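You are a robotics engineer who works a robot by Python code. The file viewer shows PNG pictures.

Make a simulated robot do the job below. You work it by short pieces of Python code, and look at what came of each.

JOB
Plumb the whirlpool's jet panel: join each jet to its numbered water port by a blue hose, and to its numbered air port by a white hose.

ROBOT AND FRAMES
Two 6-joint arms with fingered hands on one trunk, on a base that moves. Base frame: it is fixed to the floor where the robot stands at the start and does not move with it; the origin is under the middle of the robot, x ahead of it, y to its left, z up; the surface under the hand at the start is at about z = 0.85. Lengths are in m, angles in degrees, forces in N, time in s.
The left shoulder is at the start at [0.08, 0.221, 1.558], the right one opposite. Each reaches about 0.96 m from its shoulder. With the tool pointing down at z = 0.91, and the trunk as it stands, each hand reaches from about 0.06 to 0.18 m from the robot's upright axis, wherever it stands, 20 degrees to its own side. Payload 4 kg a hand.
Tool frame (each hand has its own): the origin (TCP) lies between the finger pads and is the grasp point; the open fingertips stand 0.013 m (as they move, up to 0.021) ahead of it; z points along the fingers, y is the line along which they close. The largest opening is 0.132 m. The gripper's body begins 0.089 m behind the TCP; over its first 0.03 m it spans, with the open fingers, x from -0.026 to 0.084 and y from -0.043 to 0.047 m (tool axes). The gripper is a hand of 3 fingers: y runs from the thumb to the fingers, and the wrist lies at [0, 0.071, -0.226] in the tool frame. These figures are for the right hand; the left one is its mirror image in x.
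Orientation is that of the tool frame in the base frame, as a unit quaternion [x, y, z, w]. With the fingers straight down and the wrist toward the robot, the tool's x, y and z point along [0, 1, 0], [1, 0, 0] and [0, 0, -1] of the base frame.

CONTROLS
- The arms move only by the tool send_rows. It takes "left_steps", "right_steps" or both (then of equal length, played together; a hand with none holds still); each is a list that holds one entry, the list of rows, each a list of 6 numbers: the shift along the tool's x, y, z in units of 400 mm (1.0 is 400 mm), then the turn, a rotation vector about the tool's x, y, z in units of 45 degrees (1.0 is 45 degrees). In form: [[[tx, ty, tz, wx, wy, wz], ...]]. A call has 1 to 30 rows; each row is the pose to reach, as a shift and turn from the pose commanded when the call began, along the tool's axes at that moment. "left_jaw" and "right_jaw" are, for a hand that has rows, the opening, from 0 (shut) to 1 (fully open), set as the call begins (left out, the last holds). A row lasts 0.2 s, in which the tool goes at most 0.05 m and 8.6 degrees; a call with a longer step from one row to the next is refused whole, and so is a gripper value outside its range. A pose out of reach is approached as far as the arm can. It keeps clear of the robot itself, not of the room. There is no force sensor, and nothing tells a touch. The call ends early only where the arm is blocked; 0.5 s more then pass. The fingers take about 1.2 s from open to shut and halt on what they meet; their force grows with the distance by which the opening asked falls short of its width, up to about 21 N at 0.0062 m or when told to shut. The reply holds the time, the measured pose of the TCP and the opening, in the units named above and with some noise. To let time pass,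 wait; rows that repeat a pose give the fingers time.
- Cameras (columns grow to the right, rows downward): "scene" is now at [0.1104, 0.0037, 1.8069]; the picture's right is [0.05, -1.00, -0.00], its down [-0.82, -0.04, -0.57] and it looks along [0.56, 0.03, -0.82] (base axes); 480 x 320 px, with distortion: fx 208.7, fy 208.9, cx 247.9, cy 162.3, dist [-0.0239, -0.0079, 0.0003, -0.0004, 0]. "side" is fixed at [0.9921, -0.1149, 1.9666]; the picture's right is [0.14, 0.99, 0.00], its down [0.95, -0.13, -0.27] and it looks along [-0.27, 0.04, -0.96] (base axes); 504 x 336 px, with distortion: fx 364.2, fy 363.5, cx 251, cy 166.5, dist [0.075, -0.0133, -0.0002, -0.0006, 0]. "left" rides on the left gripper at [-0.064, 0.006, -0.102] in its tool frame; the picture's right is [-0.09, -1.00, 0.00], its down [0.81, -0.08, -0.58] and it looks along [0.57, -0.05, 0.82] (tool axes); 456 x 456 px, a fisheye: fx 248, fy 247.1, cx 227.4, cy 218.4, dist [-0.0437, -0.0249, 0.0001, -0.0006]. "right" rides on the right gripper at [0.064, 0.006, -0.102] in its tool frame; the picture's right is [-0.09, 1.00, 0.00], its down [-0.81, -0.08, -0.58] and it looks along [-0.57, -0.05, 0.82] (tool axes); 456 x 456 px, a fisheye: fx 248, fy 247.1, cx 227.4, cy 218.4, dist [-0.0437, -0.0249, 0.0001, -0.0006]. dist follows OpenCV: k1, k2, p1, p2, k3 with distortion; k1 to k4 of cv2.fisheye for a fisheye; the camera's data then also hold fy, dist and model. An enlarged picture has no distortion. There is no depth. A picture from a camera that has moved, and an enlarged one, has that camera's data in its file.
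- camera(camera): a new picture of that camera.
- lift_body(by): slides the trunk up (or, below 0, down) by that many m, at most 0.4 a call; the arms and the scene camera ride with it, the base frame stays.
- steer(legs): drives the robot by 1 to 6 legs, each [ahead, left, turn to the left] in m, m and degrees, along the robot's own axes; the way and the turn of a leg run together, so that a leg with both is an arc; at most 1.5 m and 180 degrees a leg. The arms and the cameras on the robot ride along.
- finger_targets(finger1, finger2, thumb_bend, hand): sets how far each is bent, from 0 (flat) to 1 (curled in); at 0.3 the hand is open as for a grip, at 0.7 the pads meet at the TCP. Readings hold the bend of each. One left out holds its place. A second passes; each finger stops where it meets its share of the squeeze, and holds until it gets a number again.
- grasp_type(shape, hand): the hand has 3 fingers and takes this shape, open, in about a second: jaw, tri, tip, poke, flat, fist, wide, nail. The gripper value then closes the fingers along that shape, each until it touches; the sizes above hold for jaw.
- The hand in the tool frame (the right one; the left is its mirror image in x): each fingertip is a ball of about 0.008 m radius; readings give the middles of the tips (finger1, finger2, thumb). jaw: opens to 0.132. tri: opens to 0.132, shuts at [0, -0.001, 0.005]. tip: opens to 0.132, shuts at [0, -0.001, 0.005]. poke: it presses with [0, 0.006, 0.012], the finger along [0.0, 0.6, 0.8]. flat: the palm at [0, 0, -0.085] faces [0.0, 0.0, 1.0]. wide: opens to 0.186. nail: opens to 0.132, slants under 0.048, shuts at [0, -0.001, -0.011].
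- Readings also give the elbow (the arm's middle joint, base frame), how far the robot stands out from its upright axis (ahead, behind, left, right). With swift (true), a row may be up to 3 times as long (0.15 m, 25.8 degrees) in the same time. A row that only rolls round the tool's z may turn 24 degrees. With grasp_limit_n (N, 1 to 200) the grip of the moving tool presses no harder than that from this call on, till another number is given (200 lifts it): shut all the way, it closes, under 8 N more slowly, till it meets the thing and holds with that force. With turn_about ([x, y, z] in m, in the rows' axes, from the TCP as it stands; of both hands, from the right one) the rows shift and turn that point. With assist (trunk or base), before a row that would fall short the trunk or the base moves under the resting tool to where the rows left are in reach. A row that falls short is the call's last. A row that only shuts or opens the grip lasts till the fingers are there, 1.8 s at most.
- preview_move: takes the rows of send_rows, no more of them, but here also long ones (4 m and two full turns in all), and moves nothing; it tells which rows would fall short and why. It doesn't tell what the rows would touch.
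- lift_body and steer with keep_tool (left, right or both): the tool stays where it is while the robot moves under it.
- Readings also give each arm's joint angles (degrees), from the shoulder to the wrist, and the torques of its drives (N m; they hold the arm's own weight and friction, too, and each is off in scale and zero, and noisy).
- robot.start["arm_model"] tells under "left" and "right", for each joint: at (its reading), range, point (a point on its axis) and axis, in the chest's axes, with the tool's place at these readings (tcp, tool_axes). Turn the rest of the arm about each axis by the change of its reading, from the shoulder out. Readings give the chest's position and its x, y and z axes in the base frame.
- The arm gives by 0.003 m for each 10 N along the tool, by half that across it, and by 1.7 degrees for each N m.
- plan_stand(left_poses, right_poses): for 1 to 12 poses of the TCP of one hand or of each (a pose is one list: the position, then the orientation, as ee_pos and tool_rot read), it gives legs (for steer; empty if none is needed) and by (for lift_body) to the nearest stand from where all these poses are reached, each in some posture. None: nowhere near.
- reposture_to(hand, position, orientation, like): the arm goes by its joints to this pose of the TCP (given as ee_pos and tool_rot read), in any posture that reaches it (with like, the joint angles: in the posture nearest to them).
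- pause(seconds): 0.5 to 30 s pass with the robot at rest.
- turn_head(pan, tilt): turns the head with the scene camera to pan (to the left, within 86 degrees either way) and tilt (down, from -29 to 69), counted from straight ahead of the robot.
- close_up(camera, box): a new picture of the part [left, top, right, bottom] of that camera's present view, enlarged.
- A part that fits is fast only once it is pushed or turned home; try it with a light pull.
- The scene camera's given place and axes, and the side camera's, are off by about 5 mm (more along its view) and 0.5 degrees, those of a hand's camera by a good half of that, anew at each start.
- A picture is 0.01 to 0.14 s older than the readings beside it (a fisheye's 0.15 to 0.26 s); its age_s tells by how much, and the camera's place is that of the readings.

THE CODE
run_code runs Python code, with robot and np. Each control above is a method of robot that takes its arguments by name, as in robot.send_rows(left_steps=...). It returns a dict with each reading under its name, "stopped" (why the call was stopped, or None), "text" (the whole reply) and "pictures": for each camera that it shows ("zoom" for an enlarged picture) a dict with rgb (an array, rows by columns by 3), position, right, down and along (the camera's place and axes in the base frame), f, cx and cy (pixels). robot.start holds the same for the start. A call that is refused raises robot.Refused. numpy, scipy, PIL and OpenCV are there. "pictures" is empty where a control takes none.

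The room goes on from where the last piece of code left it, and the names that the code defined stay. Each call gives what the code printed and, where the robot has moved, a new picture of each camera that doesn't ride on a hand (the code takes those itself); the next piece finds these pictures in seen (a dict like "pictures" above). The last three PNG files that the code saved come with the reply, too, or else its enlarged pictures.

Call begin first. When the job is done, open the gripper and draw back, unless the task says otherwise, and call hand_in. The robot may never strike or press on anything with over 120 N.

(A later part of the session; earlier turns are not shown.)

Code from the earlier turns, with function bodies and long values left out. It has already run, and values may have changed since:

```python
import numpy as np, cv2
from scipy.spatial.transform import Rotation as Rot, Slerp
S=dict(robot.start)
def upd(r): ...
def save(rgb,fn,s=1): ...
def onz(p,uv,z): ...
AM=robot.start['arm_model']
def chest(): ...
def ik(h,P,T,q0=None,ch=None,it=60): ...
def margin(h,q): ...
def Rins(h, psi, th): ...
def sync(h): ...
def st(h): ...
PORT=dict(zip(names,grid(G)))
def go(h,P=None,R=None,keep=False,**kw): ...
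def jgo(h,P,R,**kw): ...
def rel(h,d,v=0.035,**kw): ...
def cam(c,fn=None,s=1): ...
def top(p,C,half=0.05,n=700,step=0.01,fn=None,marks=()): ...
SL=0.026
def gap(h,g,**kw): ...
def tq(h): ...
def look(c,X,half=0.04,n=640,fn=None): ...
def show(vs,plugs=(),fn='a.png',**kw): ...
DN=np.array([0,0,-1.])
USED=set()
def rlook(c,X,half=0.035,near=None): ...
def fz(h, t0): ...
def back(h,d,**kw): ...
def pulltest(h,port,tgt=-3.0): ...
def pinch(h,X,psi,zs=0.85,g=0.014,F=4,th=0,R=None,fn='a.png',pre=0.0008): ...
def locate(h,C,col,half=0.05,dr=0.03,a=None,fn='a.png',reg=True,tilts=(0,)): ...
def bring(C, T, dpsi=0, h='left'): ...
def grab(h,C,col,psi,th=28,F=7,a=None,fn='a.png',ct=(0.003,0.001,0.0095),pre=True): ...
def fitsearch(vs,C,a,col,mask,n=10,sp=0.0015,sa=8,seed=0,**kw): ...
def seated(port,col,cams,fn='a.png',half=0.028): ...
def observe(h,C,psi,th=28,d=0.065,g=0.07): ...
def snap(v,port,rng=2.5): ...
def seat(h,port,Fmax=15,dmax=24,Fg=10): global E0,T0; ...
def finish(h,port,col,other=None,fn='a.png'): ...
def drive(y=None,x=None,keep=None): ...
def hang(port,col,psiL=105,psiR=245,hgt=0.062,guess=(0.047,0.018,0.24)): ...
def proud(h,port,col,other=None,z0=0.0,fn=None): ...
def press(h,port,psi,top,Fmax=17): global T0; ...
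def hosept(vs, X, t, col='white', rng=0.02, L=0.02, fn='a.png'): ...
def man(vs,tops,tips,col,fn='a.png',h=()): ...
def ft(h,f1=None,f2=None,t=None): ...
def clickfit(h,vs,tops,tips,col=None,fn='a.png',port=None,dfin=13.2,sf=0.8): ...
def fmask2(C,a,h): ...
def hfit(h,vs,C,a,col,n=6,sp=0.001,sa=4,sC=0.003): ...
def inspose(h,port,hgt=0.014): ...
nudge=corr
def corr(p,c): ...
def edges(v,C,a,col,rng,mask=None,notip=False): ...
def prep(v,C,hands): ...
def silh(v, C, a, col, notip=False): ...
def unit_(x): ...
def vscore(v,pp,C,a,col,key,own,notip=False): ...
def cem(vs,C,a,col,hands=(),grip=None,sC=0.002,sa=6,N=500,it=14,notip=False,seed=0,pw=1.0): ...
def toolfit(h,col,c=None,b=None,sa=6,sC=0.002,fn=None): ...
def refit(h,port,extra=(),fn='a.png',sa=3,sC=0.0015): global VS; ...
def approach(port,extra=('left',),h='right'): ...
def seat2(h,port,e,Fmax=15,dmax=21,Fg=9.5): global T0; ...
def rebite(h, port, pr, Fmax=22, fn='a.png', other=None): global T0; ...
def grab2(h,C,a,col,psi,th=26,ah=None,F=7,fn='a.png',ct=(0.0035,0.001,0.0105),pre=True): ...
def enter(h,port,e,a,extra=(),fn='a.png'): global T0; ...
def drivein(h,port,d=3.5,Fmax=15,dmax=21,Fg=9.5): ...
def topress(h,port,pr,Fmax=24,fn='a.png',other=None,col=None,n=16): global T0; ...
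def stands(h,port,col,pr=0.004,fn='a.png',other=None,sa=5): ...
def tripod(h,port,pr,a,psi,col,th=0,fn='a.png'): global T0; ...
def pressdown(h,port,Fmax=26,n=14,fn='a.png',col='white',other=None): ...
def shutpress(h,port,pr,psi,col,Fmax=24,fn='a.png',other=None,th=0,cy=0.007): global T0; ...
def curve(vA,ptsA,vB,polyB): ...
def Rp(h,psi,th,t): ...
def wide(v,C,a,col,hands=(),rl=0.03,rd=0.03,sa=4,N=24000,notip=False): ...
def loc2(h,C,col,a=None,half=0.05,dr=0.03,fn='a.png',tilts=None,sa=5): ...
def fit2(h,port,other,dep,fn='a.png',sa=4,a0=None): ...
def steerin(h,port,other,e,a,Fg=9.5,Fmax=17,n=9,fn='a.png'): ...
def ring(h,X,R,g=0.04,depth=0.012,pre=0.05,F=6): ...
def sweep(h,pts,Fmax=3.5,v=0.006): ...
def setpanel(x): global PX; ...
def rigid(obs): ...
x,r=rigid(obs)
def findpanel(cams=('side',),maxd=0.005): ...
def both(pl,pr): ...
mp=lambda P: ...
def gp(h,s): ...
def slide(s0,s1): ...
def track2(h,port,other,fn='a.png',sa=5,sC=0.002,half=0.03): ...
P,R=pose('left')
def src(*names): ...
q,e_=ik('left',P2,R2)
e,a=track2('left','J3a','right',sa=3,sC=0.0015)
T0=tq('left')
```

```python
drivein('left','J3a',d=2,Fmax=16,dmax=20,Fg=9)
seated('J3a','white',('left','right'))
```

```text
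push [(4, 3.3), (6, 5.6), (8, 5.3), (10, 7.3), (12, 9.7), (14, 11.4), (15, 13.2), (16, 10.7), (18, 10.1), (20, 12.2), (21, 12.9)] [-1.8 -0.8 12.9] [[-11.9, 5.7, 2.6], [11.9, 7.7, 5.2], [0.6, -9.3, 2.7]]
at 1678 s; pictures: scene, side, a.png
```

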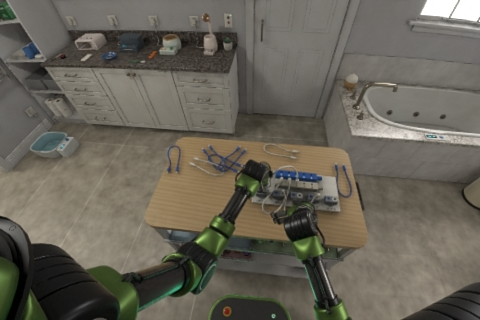

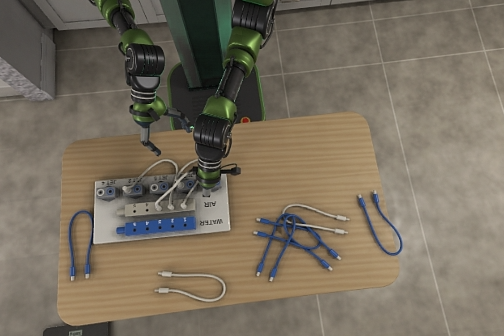

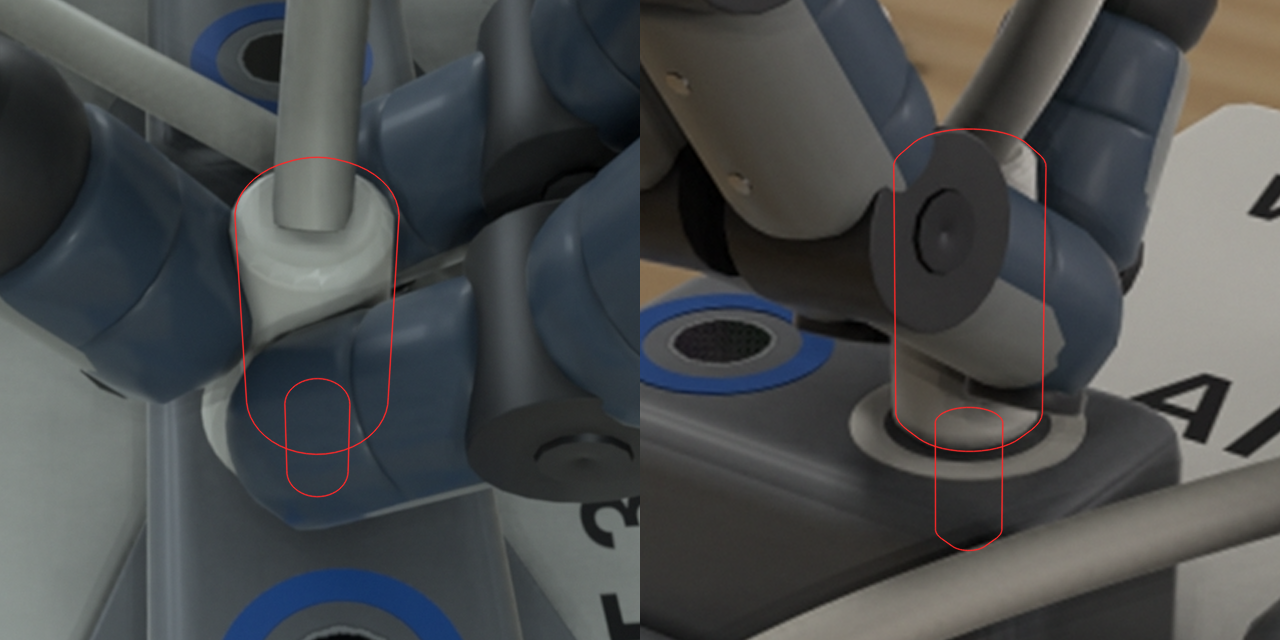

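```python
pulltest('left','J3a'); v1=snap(rlook('right',PORT['J3a']+[0,0,0.01],0.028),'J3a')
rel('left',[0,0,-0.002],v=0.002); gap('left',0.03,grasp_limit_n=10); USED.add('J3a'); upd(robot.pause(seconds=0.7))
print((np.array(S['left_fingertips'])*1000).round(1).tolist())
X=PORT['J3a']+[0,0,0.012]
show([v1,rlook('right',X,0.028),rlook('left',X,0.028)],[(PORT['J3a']+[0,0,SL/2],DN,'white')],'a.png')
save(np.hstack([cam('left')['rgb'],cam('right')['rgb']]),'b.png',1.5)
```

```text
pull [np.float64(6.5), np.float64(4.2), np.float64(2.5), np.float64(0.9), np.float64(-1.7), np.float64(-2.3), np.float64(-5.1)]
[[-11.4, 22.8, 4.6], [11.8, 23.2, 4.6], [-0.2, -23.9, 4.4]]
at 1683 s; pictures: scene, side, a.png, b.png
```

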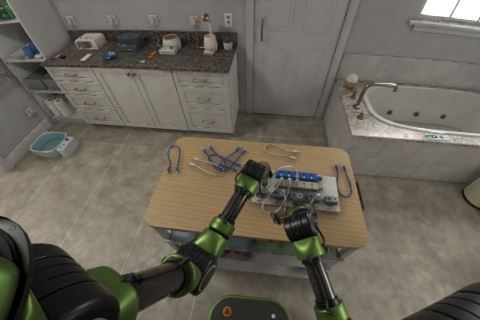

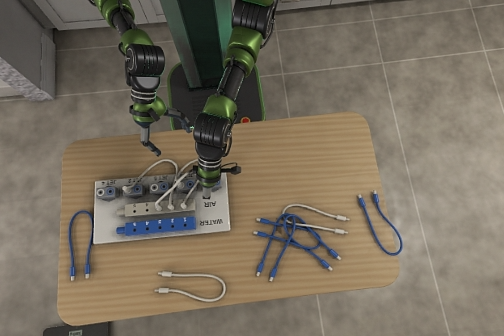

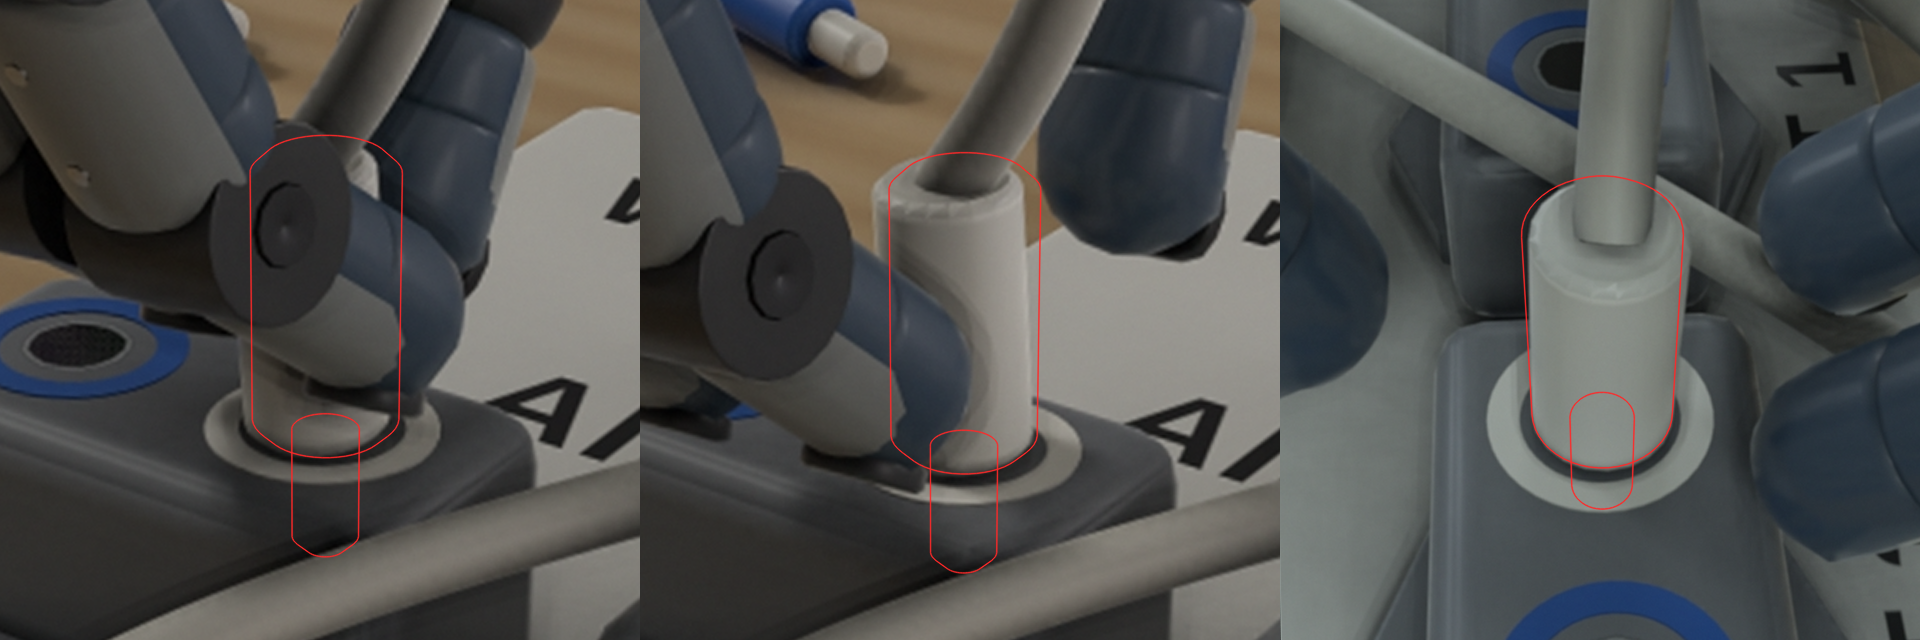

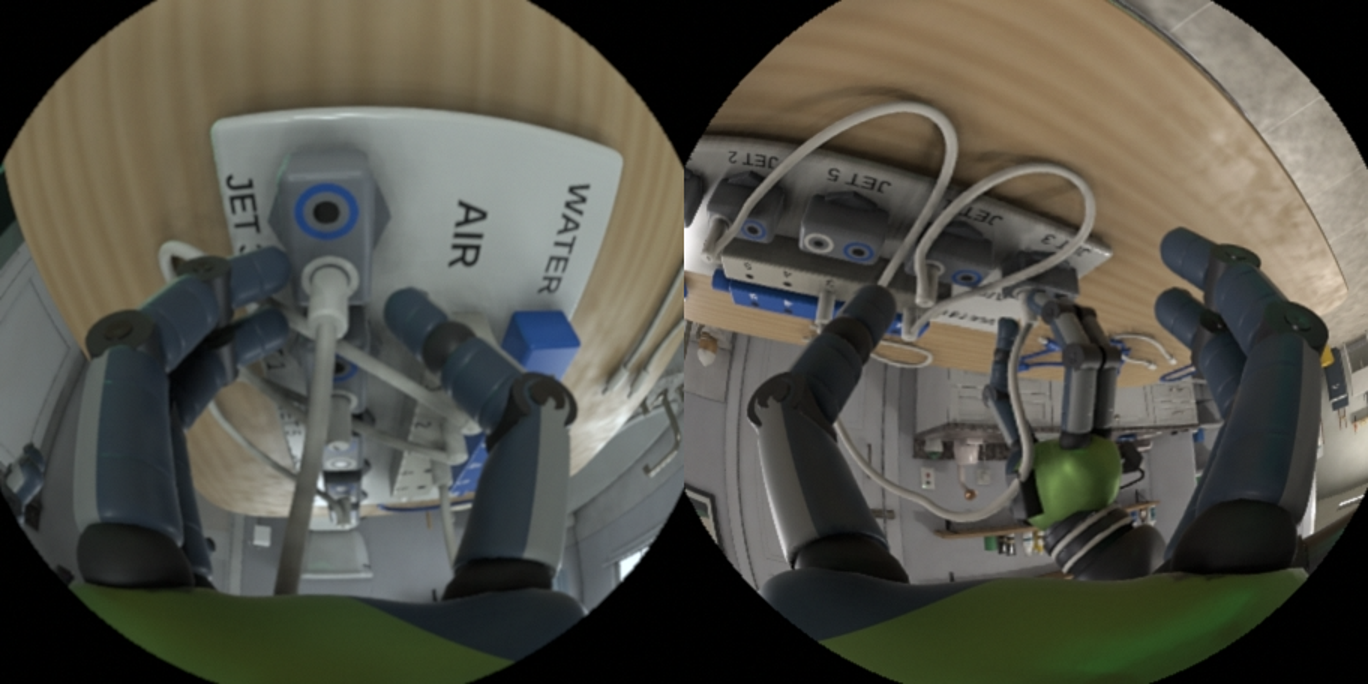

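```python
gap('left',0.05); back('left',[0.025,0,-0.012],v=0.008); back('left',[0.04,0,-0.03],v=0.015); upd(robot.pause(seconds=1))
save(np.hstack([cam('left')['rgb'],cam('right')['rgb']]),'a.png',1.5)
v=look('side',[0.75,-0.36,0.9],0.22,1000,'b.png')
```

```text
at 1689 s; pictures: scene, side, a.png, b.png
```

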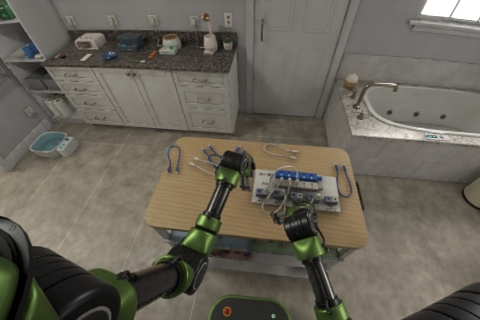

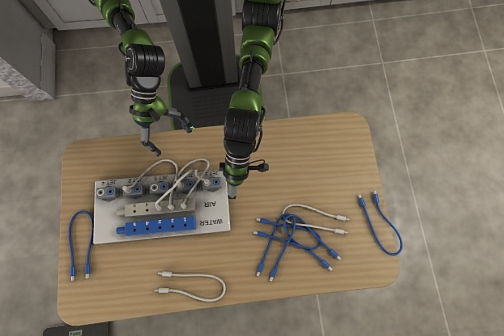

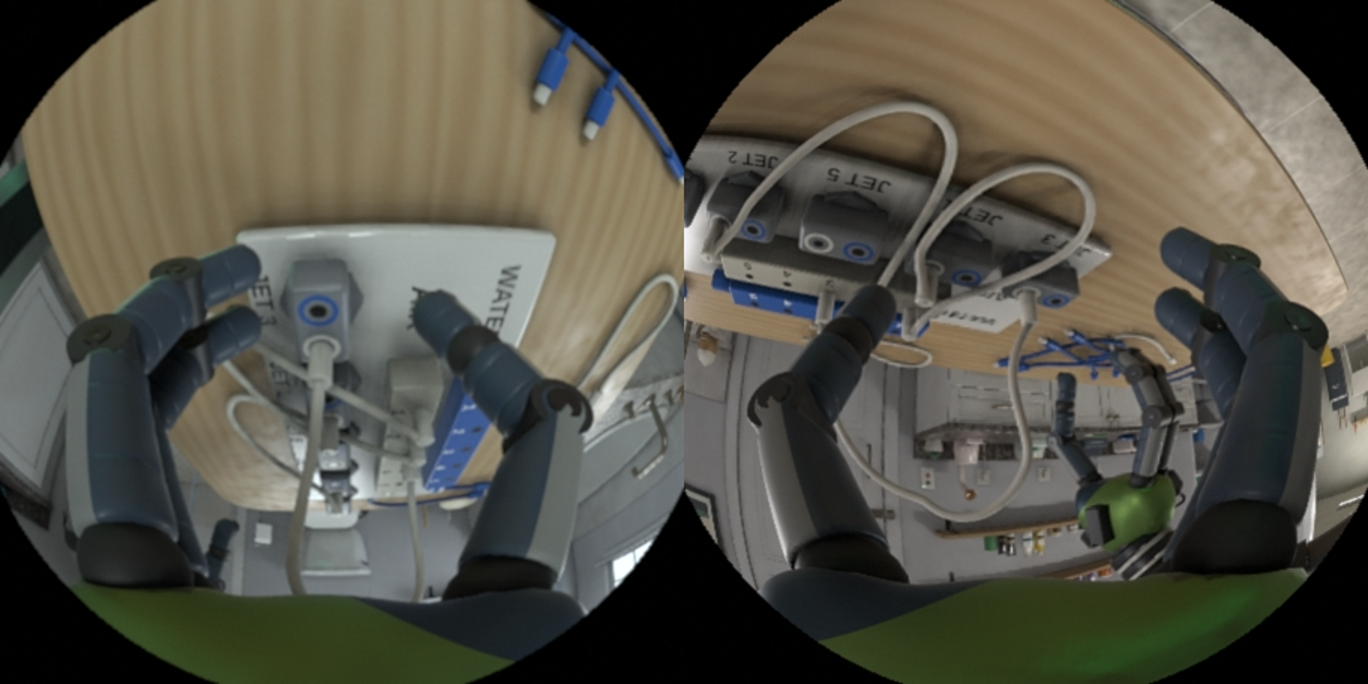

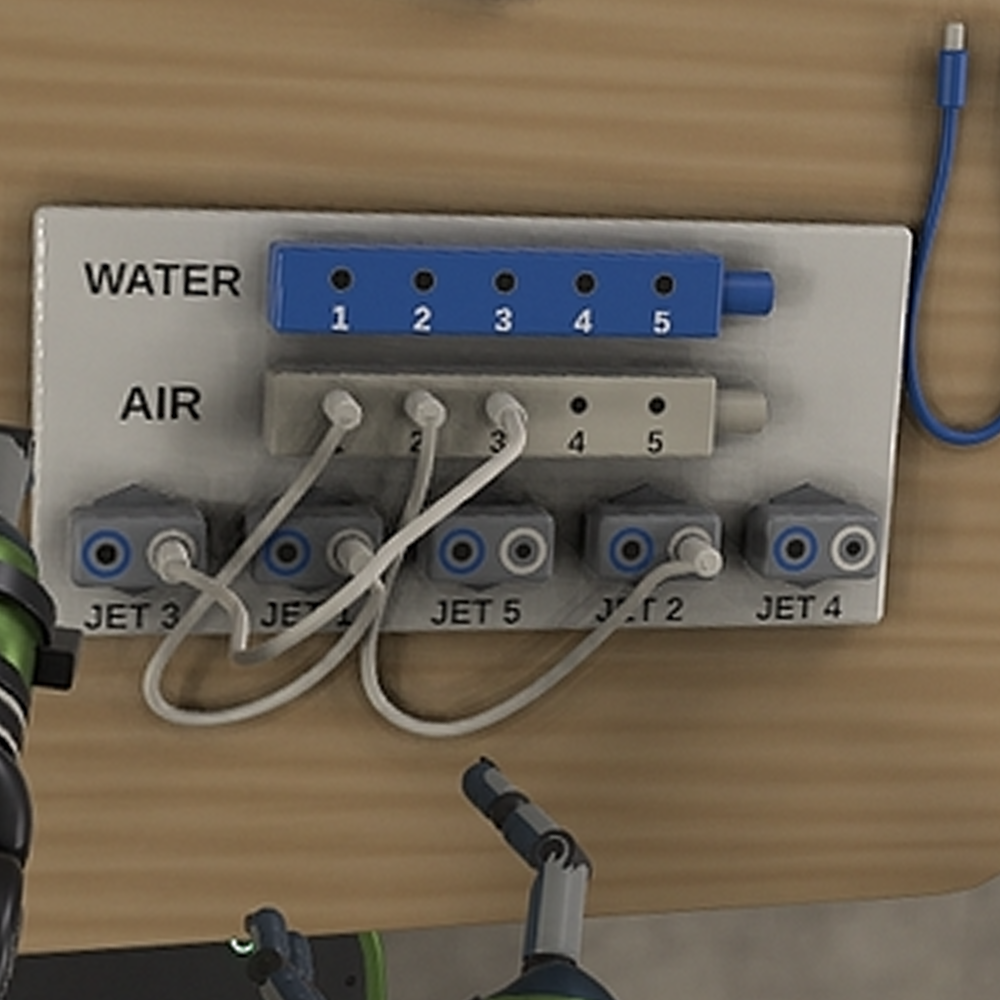

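```python
import time
vA=look('right',[0.75,-0.29,0.99],0.11,700); vB=look('side',[0.75,-0.29,0.99],0.11,700)
def gridim(v,step=50):
    im=v['rgb'].copy(); H,W=im.shape[:2]
    for x in range(0,W,step):
        cv2.putText(im,str(x),(x+1,10),0,0.35,(255,255,0),1)
        for y in range(0,H,step): cv2.drawMarker(im,(x,y),(255,0,0),cv2.MARKER_CROSS,5,1)
    for y in range(step,H,step): cv2.putText(im,str(y),(1,y+4),0,0.35,(255,255,0),1)
    return im
save(np.hstack([gridim(vA),gridim(vB)]),'a.png')
print(stands('left','J3a','white',0.0003,fn='b.png',other='right'))
```

```text
J3a proud 0.2 [-1.   0.3  0.3] [ 0.03 -0.   -1.  ] 18.3 [(69, 0.01)]
(np.float64(0.00020515864137561794), array([ 0.026 , -0.0024, -0.9997]))
at 1689 s; pictures: a.png, b.png
```

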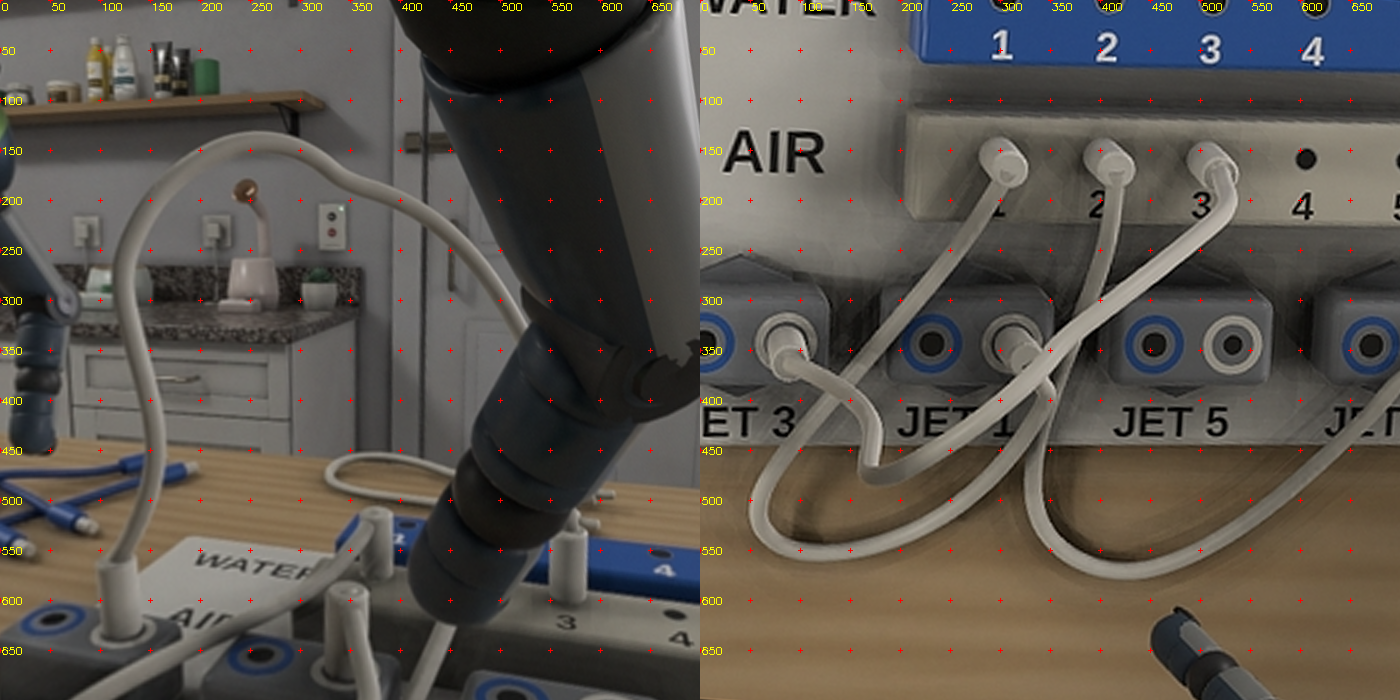

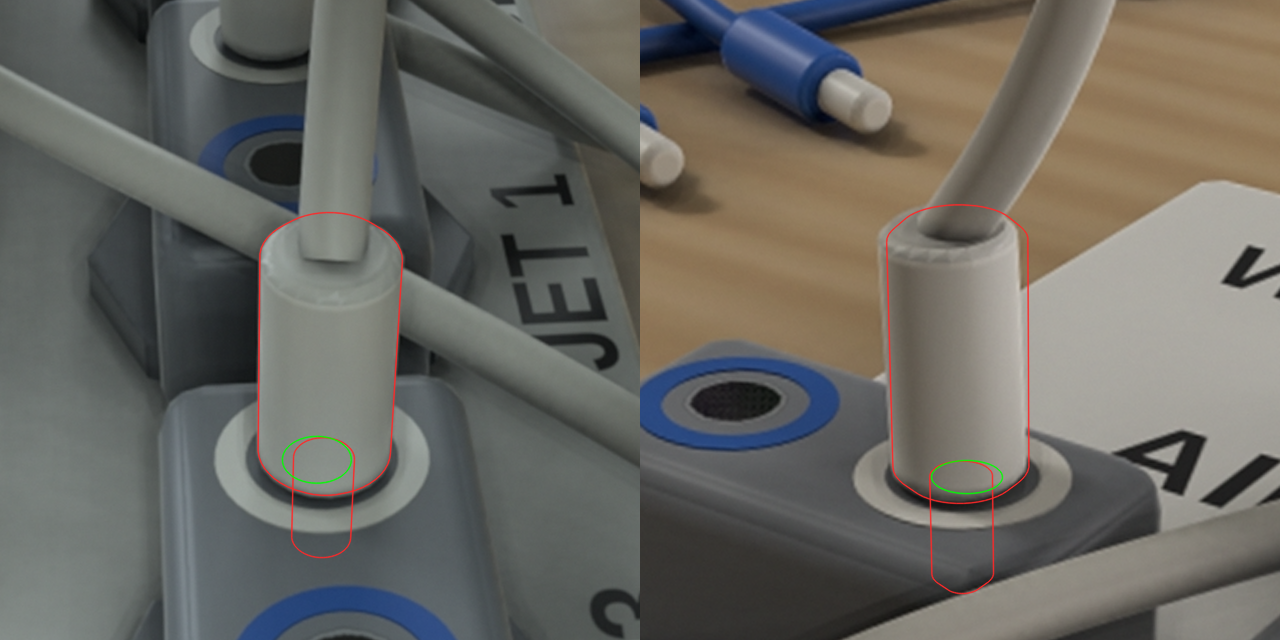

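```python
H=curve(vA,[(155,470),(145,380),(124,280),(145,200),(200,152),(260,140),(320,160),(400,202),(470,260),(520,325)],vB,[(90,360),(130,380),(165,410),(176,440),(168,470),(185,476),(230,460),(290,415),(350,350),(420,295),(490,245),(528,205),(520,170)])
st('left'); st('right')
```

```text
(155, 470) [ 0.7229 -0.2358  0.9548] 0.0
(145, 380) [ 0.7368 -0.2257  0.9796] 0.0
(124, 280) [ 0.7198 -0.2301  1.0126] 0.1
(145, 200) [ 0.7508 -0.2204  1.037 ] 0.0
(200, 152) [ 0.7359 -0.2476  1.0501] 0.1
(260, 140) [ 0.7483 -0.2619  1.0545] 0.1
(320, 160) [ 0.762  -0.2771  1.0495] 0.1
(400, 202) [ 0.7757 -0.3008  1.0365] 0.1
(470, 260) [ 0.7844 -0.3237  1.0172] 0.2
(520, 325) [ 0.7903 -0.3409  0.9946] 0.1
cum [0.    0.03  0.068 0.108 0.142 0.161 0.182 0.213 0.244 0.273]
left P [ 0.7469 -0.1411  0.9498] err [0.7522 3.7966 1.133 ] rot [ 0.5 -0.1 -0.3] q [-16.3, 14.7, 0.0, 90.5, 2.1, -62.4, -170.1] gap 0.0502
right P [ 0.6121 -0.2926  0.9729] err [2.2099 1.6648 0.4413] rot [ 0.  -0.3  0.2] q [-21.7, -16.3, 0.0, 123.5, -34.1, -70.3, -91.0] gap 0.0898
at 1689 s; pictures: none, as the robot has not moved
```

```python
go('left',[0.745,-0.10,1.0],Rins('left',95,20),v=0.02); go('left',[0.72,-0.08,1.18],Rins('left',130,10),v=0.035)
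go('right',[0.55,-0.38,1.05],None,v=0.03); go('right',[0.52,-0.45,1.15],Rins('right',240,20),v=0.035)
st('left'); st('right'); print(S['robot x, y, heading'],[ (k,S[k]) for k in S if k.startswith('stands')])
v=look('side',[0.86,-0.58,0.853],0.13,800); top(v,[0.86,-0.58,0.854],0.12,800,0.02,'a.png')
R=Rins('left',180,0); q=Rot.from_matrix(R).as_quat()
r=robot.plan_stand(left_poses=[[0.87,-0.585,0.863]+list(map(float,q)),[0.87,-0.585,1.2]+list(map(float,q))]); print(r['text'][:400])
```

```text
Traceback (most recent call last):
  File "code245", line 2, in <module>
    go('right',[0.55,-0.38,1.05],None,v=0.03); go('right',[0.52,-0.45,1.15],Rins('right',240,20),v=0.035)
                                               ~~^^^^^^^^^^^^^^^^^^^^^^^^^^^^^^^^^^^^^^^^^^^^^^^^^^^^^^^^
  File "code17", line 5, in go
    return _go(h,P,R,**kw)
  File "code10", line 7, in go
    if not ok: raise Short('model says unreachable %s'%q.round())
               ^^^^^^^^^^^^^^^^^^^^^^^^^^^^^^^^^^^^^^^^^^^^^^^^^^
Short: model says unreachable [  10.  -18.    0.  147.   -3.  -85. -140.]
at 1693 s; pictures: scene, side
```

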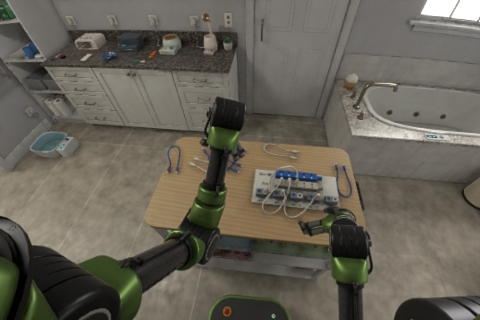

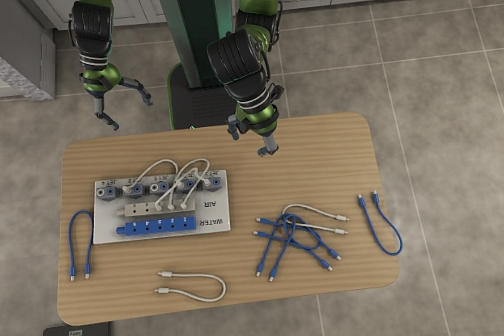

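```python
st('left'); st('right'); print(S['robot x, y, heading'],[ (k,S[k]) for k in S if k.startswith('stands')],S['chest position'])
v=look('side',[0.86,-0.58,0.853],0.13,800); top(v,[0.86,-0.58,0.854],0.12,800,0.02,'a.png')
R=Rins('left',180,0); q=list(map(float,Rot.from_matrix(R).as_quat()))
r=robot.plan_stand(left_poses=[[0.87,-0.585,0.863]+q,[0.87,-0.585,1.2]+q]); print(r['text'][:400])
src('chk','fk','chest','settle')
p=cam('side'); print([onz(p,uv,0).round(2) for uv in [(55,98),(55,10),(0,100)]],[onz(p,uv,0.5).round(2) for uv in [(40,68),(35,5),(0,70)]])
```

```text
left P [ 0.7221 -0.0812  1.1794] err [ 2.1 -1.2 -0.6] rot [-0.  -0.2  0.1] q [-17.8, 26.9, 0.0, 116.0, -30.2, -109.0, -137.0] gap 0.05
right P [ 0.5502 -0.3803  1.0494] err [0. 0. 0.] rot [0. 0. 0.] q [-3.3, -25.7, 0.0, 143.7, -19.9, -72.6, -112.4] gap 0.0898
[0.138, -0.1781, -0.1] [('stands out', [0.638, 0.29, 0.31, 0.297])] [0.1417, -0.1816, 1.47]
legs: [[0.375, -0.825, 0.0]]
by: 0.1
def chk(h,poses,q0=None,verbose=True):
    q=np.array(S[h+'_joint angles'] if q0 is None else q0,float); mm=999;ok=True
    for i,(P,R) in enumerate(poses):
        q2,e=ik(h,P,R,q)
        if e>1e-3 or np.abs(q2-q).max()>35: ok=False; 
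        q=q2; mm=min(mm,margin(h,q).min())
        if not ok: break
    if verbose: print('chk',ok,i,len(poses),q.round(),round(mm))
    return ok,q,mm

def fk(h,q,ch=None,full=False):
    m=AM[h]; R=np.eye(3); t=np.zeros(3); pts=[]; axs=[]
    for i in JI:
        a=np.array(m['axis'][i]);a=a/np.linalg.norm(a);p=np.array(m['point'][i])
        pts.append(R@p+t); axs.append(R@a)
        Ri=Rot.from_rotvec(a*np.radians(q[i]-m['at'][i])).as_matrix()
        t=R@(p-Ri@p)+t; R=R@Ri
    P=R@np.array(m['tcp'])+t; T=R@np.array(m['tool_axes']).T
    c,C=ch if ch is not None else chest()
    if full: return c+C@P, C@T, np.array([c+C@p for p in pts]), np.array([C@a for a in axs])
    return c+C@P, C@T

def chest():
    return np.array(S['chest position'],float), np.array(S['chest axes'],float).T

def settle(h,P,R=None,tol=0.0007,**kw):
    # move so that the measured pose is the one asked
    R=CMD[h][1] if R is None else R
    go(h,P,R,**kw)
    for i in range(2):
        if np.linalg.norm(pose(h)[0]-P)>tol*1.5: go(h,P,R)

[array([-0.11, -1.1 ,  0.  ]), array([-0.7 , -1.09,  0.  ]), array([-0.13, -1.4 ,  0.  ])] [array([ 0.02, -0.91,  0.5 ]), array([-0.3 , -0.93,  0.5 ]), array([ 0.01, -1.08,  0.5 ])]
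at 1693 s; pictures: scene, side, a.png
```

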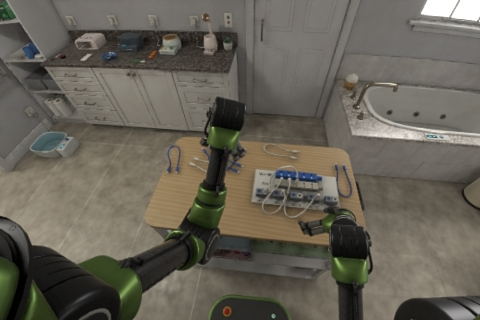

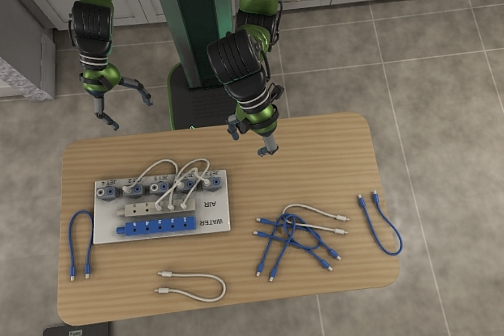

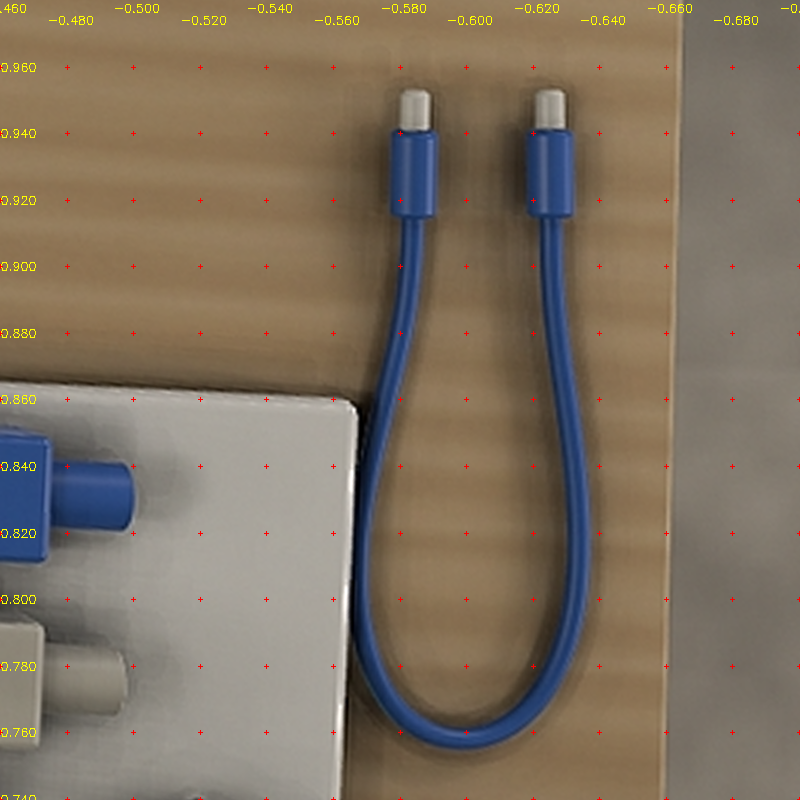

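```python
def reach(h,P,R,bx,by,cz=1.47,q0=None):
    c,C=chest(); X,Y,_=S['robot x, y, heading']; ch=(c+[bx-X,by-Y,cz-c[2]],C)
    q,e=ik(h,np.array(P,float),R,q0 if q0 is not None else ([-30,0,0,80,0,-60,-90] if h=='left' else [-30,0,0,80,0,-60,-90]),ch,150); return q.round(),round(e,4),round(margin(h,q).min())
print(AM['left']['range'])
for by in (-0.40,-0.5,-0.58):
  for cz in (1.47,1.40):
    print(by,cz,reach('left',[0.865,-0.6285,0.8635],Rins('left',180,0),0.15,by,cz),reach('left',[0.84,-0.60,1.0],Rins('left',180,0),0.15,by,cz),reach('left',[0.80,-0.58,1.2],Rins('left',150,35),0.15,by,cz))
```

```text
[[-107.0, 107.0], [-66.0, 124.0], [0.0, 0.0], [2.0, 147.0], [-164.0, 164.0], [-115.0, 115.0], [-172.0, 172.0]]
-0.4 1.47 (array([-39.,  64.,   0.,   2., -25., -88., -43.]), np.float64(0.1669), 0) (array([ -38.,   64.,    0.,   17.,  -28., -104.,  -52.]), np.float64(0.0917), 11) (array([-43.,  42.,   0.,  84., -47., -98., -83.]), np.float64(0.0), 17)
-0.4 1.4 (array([-39.,  67.,   0.,   5., -26., -94., -46.]), np.float64(0.1435), 3) (array([ -38.,   65.,    0.,   26.,  -31., -110.,  -56.]), np.float64(0.0667), 5) (array([ -43.,   48.,    0.,   85.,  -48., -103.,  -89.]), np.float64(0.0), 12)
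-0.5 1.47 (array([-33.,  62.,   0.,   2., -29., -85., -48.]), np.float64(0.1192), 0) (array([ -32.,   60.,    0.,   22.,  -33., -103.,  -59.]), np.float64(0.0399), 12) (array([-35.,  34.,   0.,  99., -43., -98., -92.]), np.float64(0.0), 17)
-0.5 1.4 (array([-33.,  64.,   0.,   7., -30., -92., -52.]), np.float64(0.0937), 5) (array([ -32.,   75.,    0.,    4.,  -33., -100.,  -57.]), np.float64(0.023), 2) (array([ -35.,   41.,    0.,  101.,  -44., -105.,  -99.]), np.float64(0.0), 10)
-0.58 1.47 (array([-28.,  61.,   0.,   2., -32., -82., -52.]), np.float64(0.0866), 0) (array([-27.,  68.,   0.,   5., -35., -93., -59.]), np.float64(0.0063), 3) (array([-27.,  29.,   0., 108., -38., -98., -99.]), np.float64(0.0), 17)
-0.58 1.4 (array([-28.,  61.,   0.,  12., -34., -89., -56.]), np.float64(0.0557), 10) (array([ -27.,   59.,    0.,   35.,  -38., -110.,  -71.]), np.float64(0.0), 5) (array([ -27.,   36.,    0.,  110.,  -40., -105., -105.]), np.float64(0.0), 10)
at 1693 s; pictures: none, as the robot has not moved
```

```python
v=look('side',[0.92,0.14,0.853],0.24,1100); top(v,[0.92,0.14,0.854],0.21,1100,0.03,'a.png')
p=cam('side'); print(onz(p,(60,140),0.85),onz(p,(365,113),0.85),onz(p,(400,285),0.85))
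```

```text
[ 0.5188 -0.6627  0.85  ] [0.5602 0.3182 0.85  ] [1.0957 0.2967 0.85  ]
at 1693 s; pictures: a.png
```

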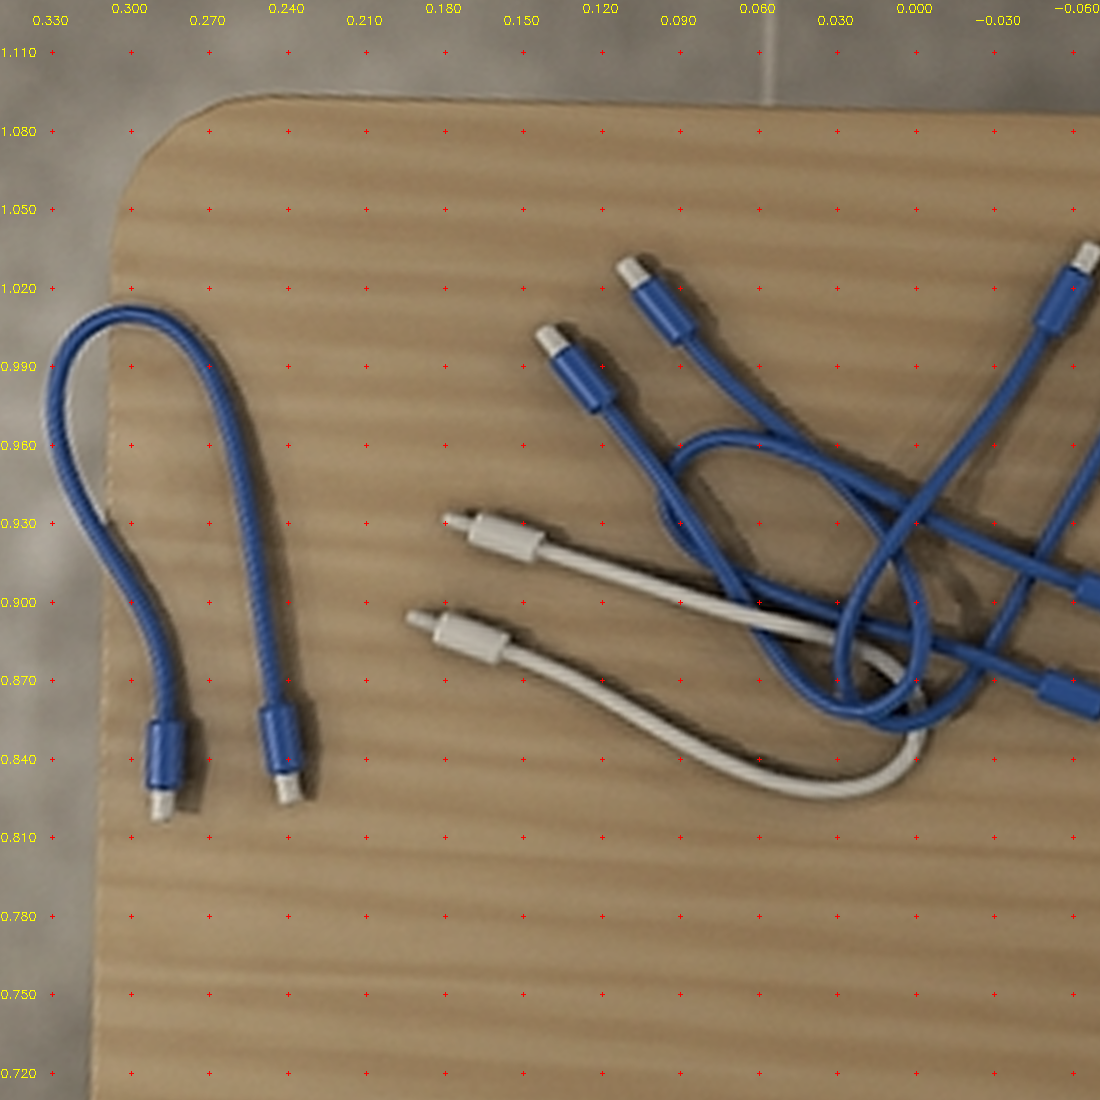

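```python
for by in (-0.05,0.05,0.12):
  for cz in (1.47,1.40,1.33):
    q0=[-30,20,0,60,0,-60,100]
    print(by,cz,reach('left',[0.912,0.25,0.8635],Rins('left',6,0),0.17,by,cz,q0),reach('left',[0.90,0.24,0.95],Rins('left',6,0),0.17,by,cz,q0),reach('left',[0.84,0.2,1.2],Rins('left',6,0),0.17,by,cz,q0))
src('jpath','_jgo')
```

```text
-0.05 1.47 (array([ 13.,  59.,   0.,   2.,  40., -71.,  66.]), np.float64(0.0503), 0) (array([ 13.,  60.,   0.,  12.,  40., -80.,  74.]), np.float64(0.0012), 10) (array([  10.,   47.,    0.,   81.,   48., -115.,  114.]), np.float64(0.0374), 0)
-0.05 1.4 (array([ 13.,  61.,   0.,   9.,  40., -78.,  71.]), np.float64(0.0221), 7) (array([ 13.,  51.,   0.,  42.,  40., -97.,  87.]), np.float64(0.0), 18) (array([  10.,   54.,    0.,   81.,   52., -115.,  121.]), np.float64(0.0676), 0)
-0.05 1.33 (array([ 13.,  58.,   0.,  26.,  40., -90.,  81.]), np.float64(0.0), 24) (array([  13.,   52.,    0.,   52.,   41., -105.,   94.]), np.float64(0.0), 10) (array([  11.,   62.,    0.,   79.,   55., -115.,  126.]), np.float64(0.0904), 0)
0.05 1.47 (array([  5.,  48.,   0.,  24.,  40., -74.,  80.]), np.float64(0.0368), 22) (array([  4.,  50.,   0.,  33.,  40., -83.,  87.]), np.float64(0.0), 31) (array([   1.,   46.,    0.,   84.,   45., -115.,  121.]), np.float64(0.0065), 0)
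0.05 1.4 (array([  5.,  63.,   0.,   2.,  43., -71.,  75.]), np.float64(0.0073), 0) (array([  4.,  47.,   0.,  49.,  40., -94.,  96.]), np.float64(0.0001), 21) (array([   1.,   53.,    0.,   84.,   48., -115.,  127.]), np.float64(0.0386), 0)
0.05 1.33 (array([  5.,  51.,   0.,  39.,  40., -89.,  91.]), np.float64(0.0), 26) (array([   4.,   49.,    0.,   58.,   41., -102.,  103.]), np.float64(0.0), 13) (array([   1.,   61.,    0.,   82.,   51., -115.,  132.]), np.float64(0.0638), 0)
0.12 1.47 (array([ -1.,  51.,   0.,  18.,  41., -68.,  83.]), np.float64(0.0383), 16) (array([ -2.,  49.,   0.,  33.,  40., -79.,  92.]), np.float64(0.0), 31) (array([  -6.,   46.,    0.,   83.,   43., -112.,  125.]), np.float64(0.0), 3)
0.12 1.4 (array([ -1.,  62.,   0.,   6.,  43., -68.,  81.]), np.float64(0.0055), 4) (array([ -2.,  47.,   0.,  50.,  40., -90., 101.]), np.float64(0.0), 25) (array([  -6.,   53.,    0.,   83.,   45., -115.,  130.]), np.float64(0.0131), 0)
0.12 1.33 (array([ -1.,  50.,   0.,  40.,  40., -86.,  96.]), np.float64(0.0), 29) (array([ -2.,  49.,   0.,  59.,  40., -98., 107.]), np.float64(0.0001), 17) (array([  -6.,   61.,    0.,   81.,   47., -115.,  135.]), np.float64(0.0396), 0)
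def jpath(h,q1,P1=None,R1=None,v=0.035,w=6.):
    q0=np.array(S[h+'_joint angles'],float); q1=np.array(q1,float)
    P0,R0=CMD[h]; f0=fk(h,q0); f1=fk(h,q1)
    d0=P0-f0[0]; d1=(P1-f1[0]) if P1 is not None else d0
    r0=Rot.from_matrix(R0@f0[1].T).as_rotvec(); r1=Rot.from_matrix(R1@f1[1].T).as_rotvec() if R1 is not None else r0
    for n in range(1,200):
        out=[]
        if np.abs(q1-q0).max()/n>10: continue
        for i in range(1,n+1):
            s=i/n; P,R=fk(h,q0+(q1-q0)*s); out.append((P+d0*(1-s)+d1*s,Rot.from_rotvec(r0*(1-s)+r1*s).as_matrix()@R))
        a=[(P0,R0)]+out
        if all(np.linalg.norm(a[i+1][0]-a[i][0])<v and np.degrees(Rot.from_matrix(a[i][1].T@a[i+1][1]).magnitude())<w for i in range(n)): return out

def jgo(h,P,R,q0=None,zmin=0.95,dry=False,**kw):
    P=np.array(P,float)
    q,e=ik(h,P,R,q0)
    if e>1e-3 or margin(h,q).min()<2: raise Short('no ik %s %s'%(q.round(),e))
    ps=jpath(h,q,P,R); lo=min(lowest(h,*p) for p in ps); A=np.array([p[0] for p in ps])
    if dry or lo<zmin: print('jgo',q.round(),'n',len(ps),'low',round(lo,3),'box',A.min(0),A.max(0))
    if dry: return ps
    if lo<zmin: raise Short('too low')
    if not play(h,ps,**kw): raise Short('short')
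at 1693 s; pictures: none, as the robot has not moved
```

```python
gap('right',0.04); jgo('right',[0.58,-0.60,1.2],Rins('right',235,40)); st('right')
ps=jgo('left',[0.80,0.03,1.12],Rins('left',6,0),q0=[0,45,0,70,40,-100,110],dry=True)
jgo('left',[0.80,0.03,1.12],Rins('left',6,0),q0=[0,45,0,70,40,-100,110]); st('left')
drive(0.05,0.17); upd(robot.lift_body(by=-0.12)); sync('left'); sync('right'); st('left'); st('right'); print(S['chest position'])
```

```text
right P [ 0.5807 -0.6035  1.2006] err [ 0.7 -3.5  0.6] rot [ 0.   0.1 -0.1] q [51.7, 13.9, 0.0, 131.5, 42.3, -102.2, -155.7] gap 0.0388
Traceback (most recent call last):
  File "code250", line 2, in <module>
    ps=jgo('left',[0.80,0.03,1.12],Rins('left',6,0),q0=[0,45,0,70,40,-100,110],dry=True)
  File "code17", line 7, in jgo
    sync(h); return _jgo(h,P,R,**kw)
                    ~~~~^^^^^^^^^^^^
  File "code12", line 25, in jgo
    if e>1e-3 or margin(h,q).min()<2: raise Short('no ik %s %s'%(q.round(),e))
                                      ^^^^^^^^^^^^^^^^^^^^^^^^^^^^^^^^^^^^^^^^
Short: no ik [   7.   39.    0.   82.   44. -113.  111.] 6.98343146282614e-07
at 1699 s; pictures: scene, side
```

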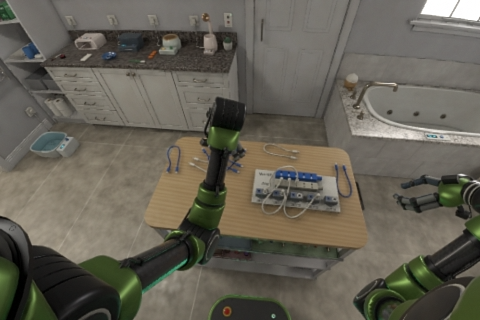

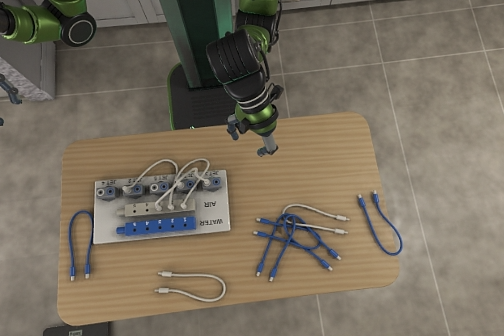

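```python
jgo('left',[0.80,0.03,1.07],Rins('left',6,0),q0=[0,45,0,70,40,-100,110]); st('left')
drive(0.05,0.17); upd(robot.lift_body(by=-0.11)); sync('left'); sync('right'); st('left'); st('right'); print(S['chest position'])
gap('left',0.05); go('left',[0.912,0.25,0.92],Rins('left',6,0),v=0.02); upd(robot.pause(seconds=0.5)); st('left')
v=look('left',[0.895,0.249,0.8537],0.055,700); top(v,[0.895,0.249,0.8537],0.05,800,0.01,'a.png')
```

```text
left P [0.7971 0.0311 1.0701] err [-2.9  1.1  0.1] rot [-0.   0.5 -0.2] q [6.6, 35.0, 0.0, 80.4, 43.1, -109.7, 106.8] gap 0.05
drive None [0.1695, 0.0516, -0.2]
left P [0.8301 0.2661 0.9608] err [0. 0. 0.] rot [0. 0. 0.] q [6.6, 35.1, 0.0, 80.2, 43.1, -109.8, 106.7] gap 0.05
right P [ 0.6124 -0.369   1.0908] err [0. 0. 0.] rot [0. 0. 0.] q [51.8, 13.8, 0.0, 131.7, 42.3, -102.2, -155.6] gap 0.0388
[0.1745, 0.0533, 1.3603]
left P [0.9095 0.2507 0.9195] err [-2.5  0.7 -0.5] rot [-0.   0.2 -0.4] q [4.5, 48.1, 0.0, 49.7, 40.2, -95.0, 96.1] gap 0.05
at 1716 s; pictures: scene, side, a.png
```

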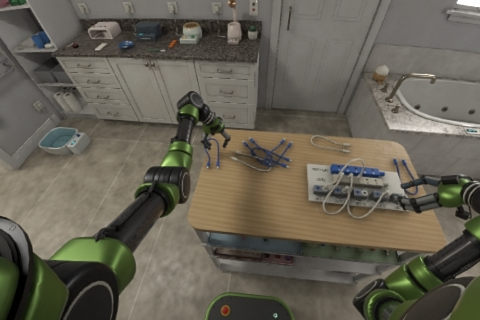

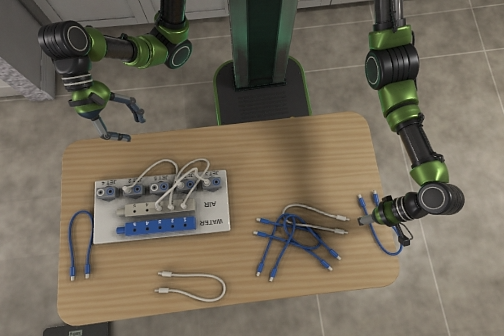

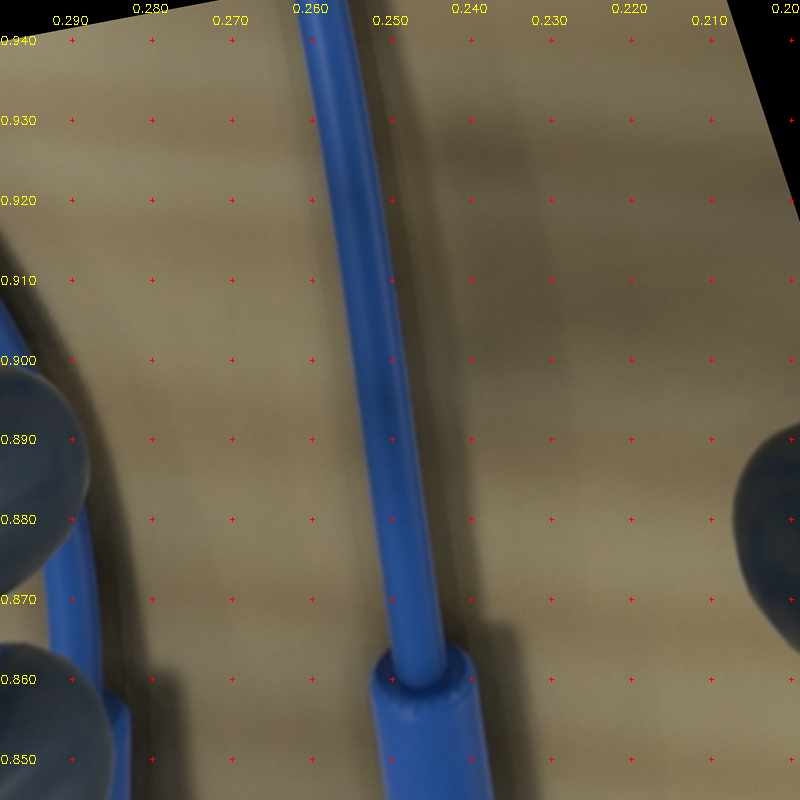

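```python
pinch('left',(0.914,0.2536),9,g=0.016)
```

```text
[0.9145 0.2518 0.866 ] [[-0.0115, 0.0064, 0.0055], [0.0124, 0.0066, 0.0061], [0.0002, -0.0128, 0.0047]]
[0.9154 0.252  0.866 ] [[-0.0115, 0.0064, 0.0055], [0.0124, 0.0066, 0.0061], [0.0004, -0.0118, 0.0045]]
0.0004 [[-0.0115, 0.0064, 0.0055], [0.0124, 0.0066, 0.0061], [0.0004, -0.0118, 0.0045]]
at 1731 s; pictures: scene, side, a.png
```

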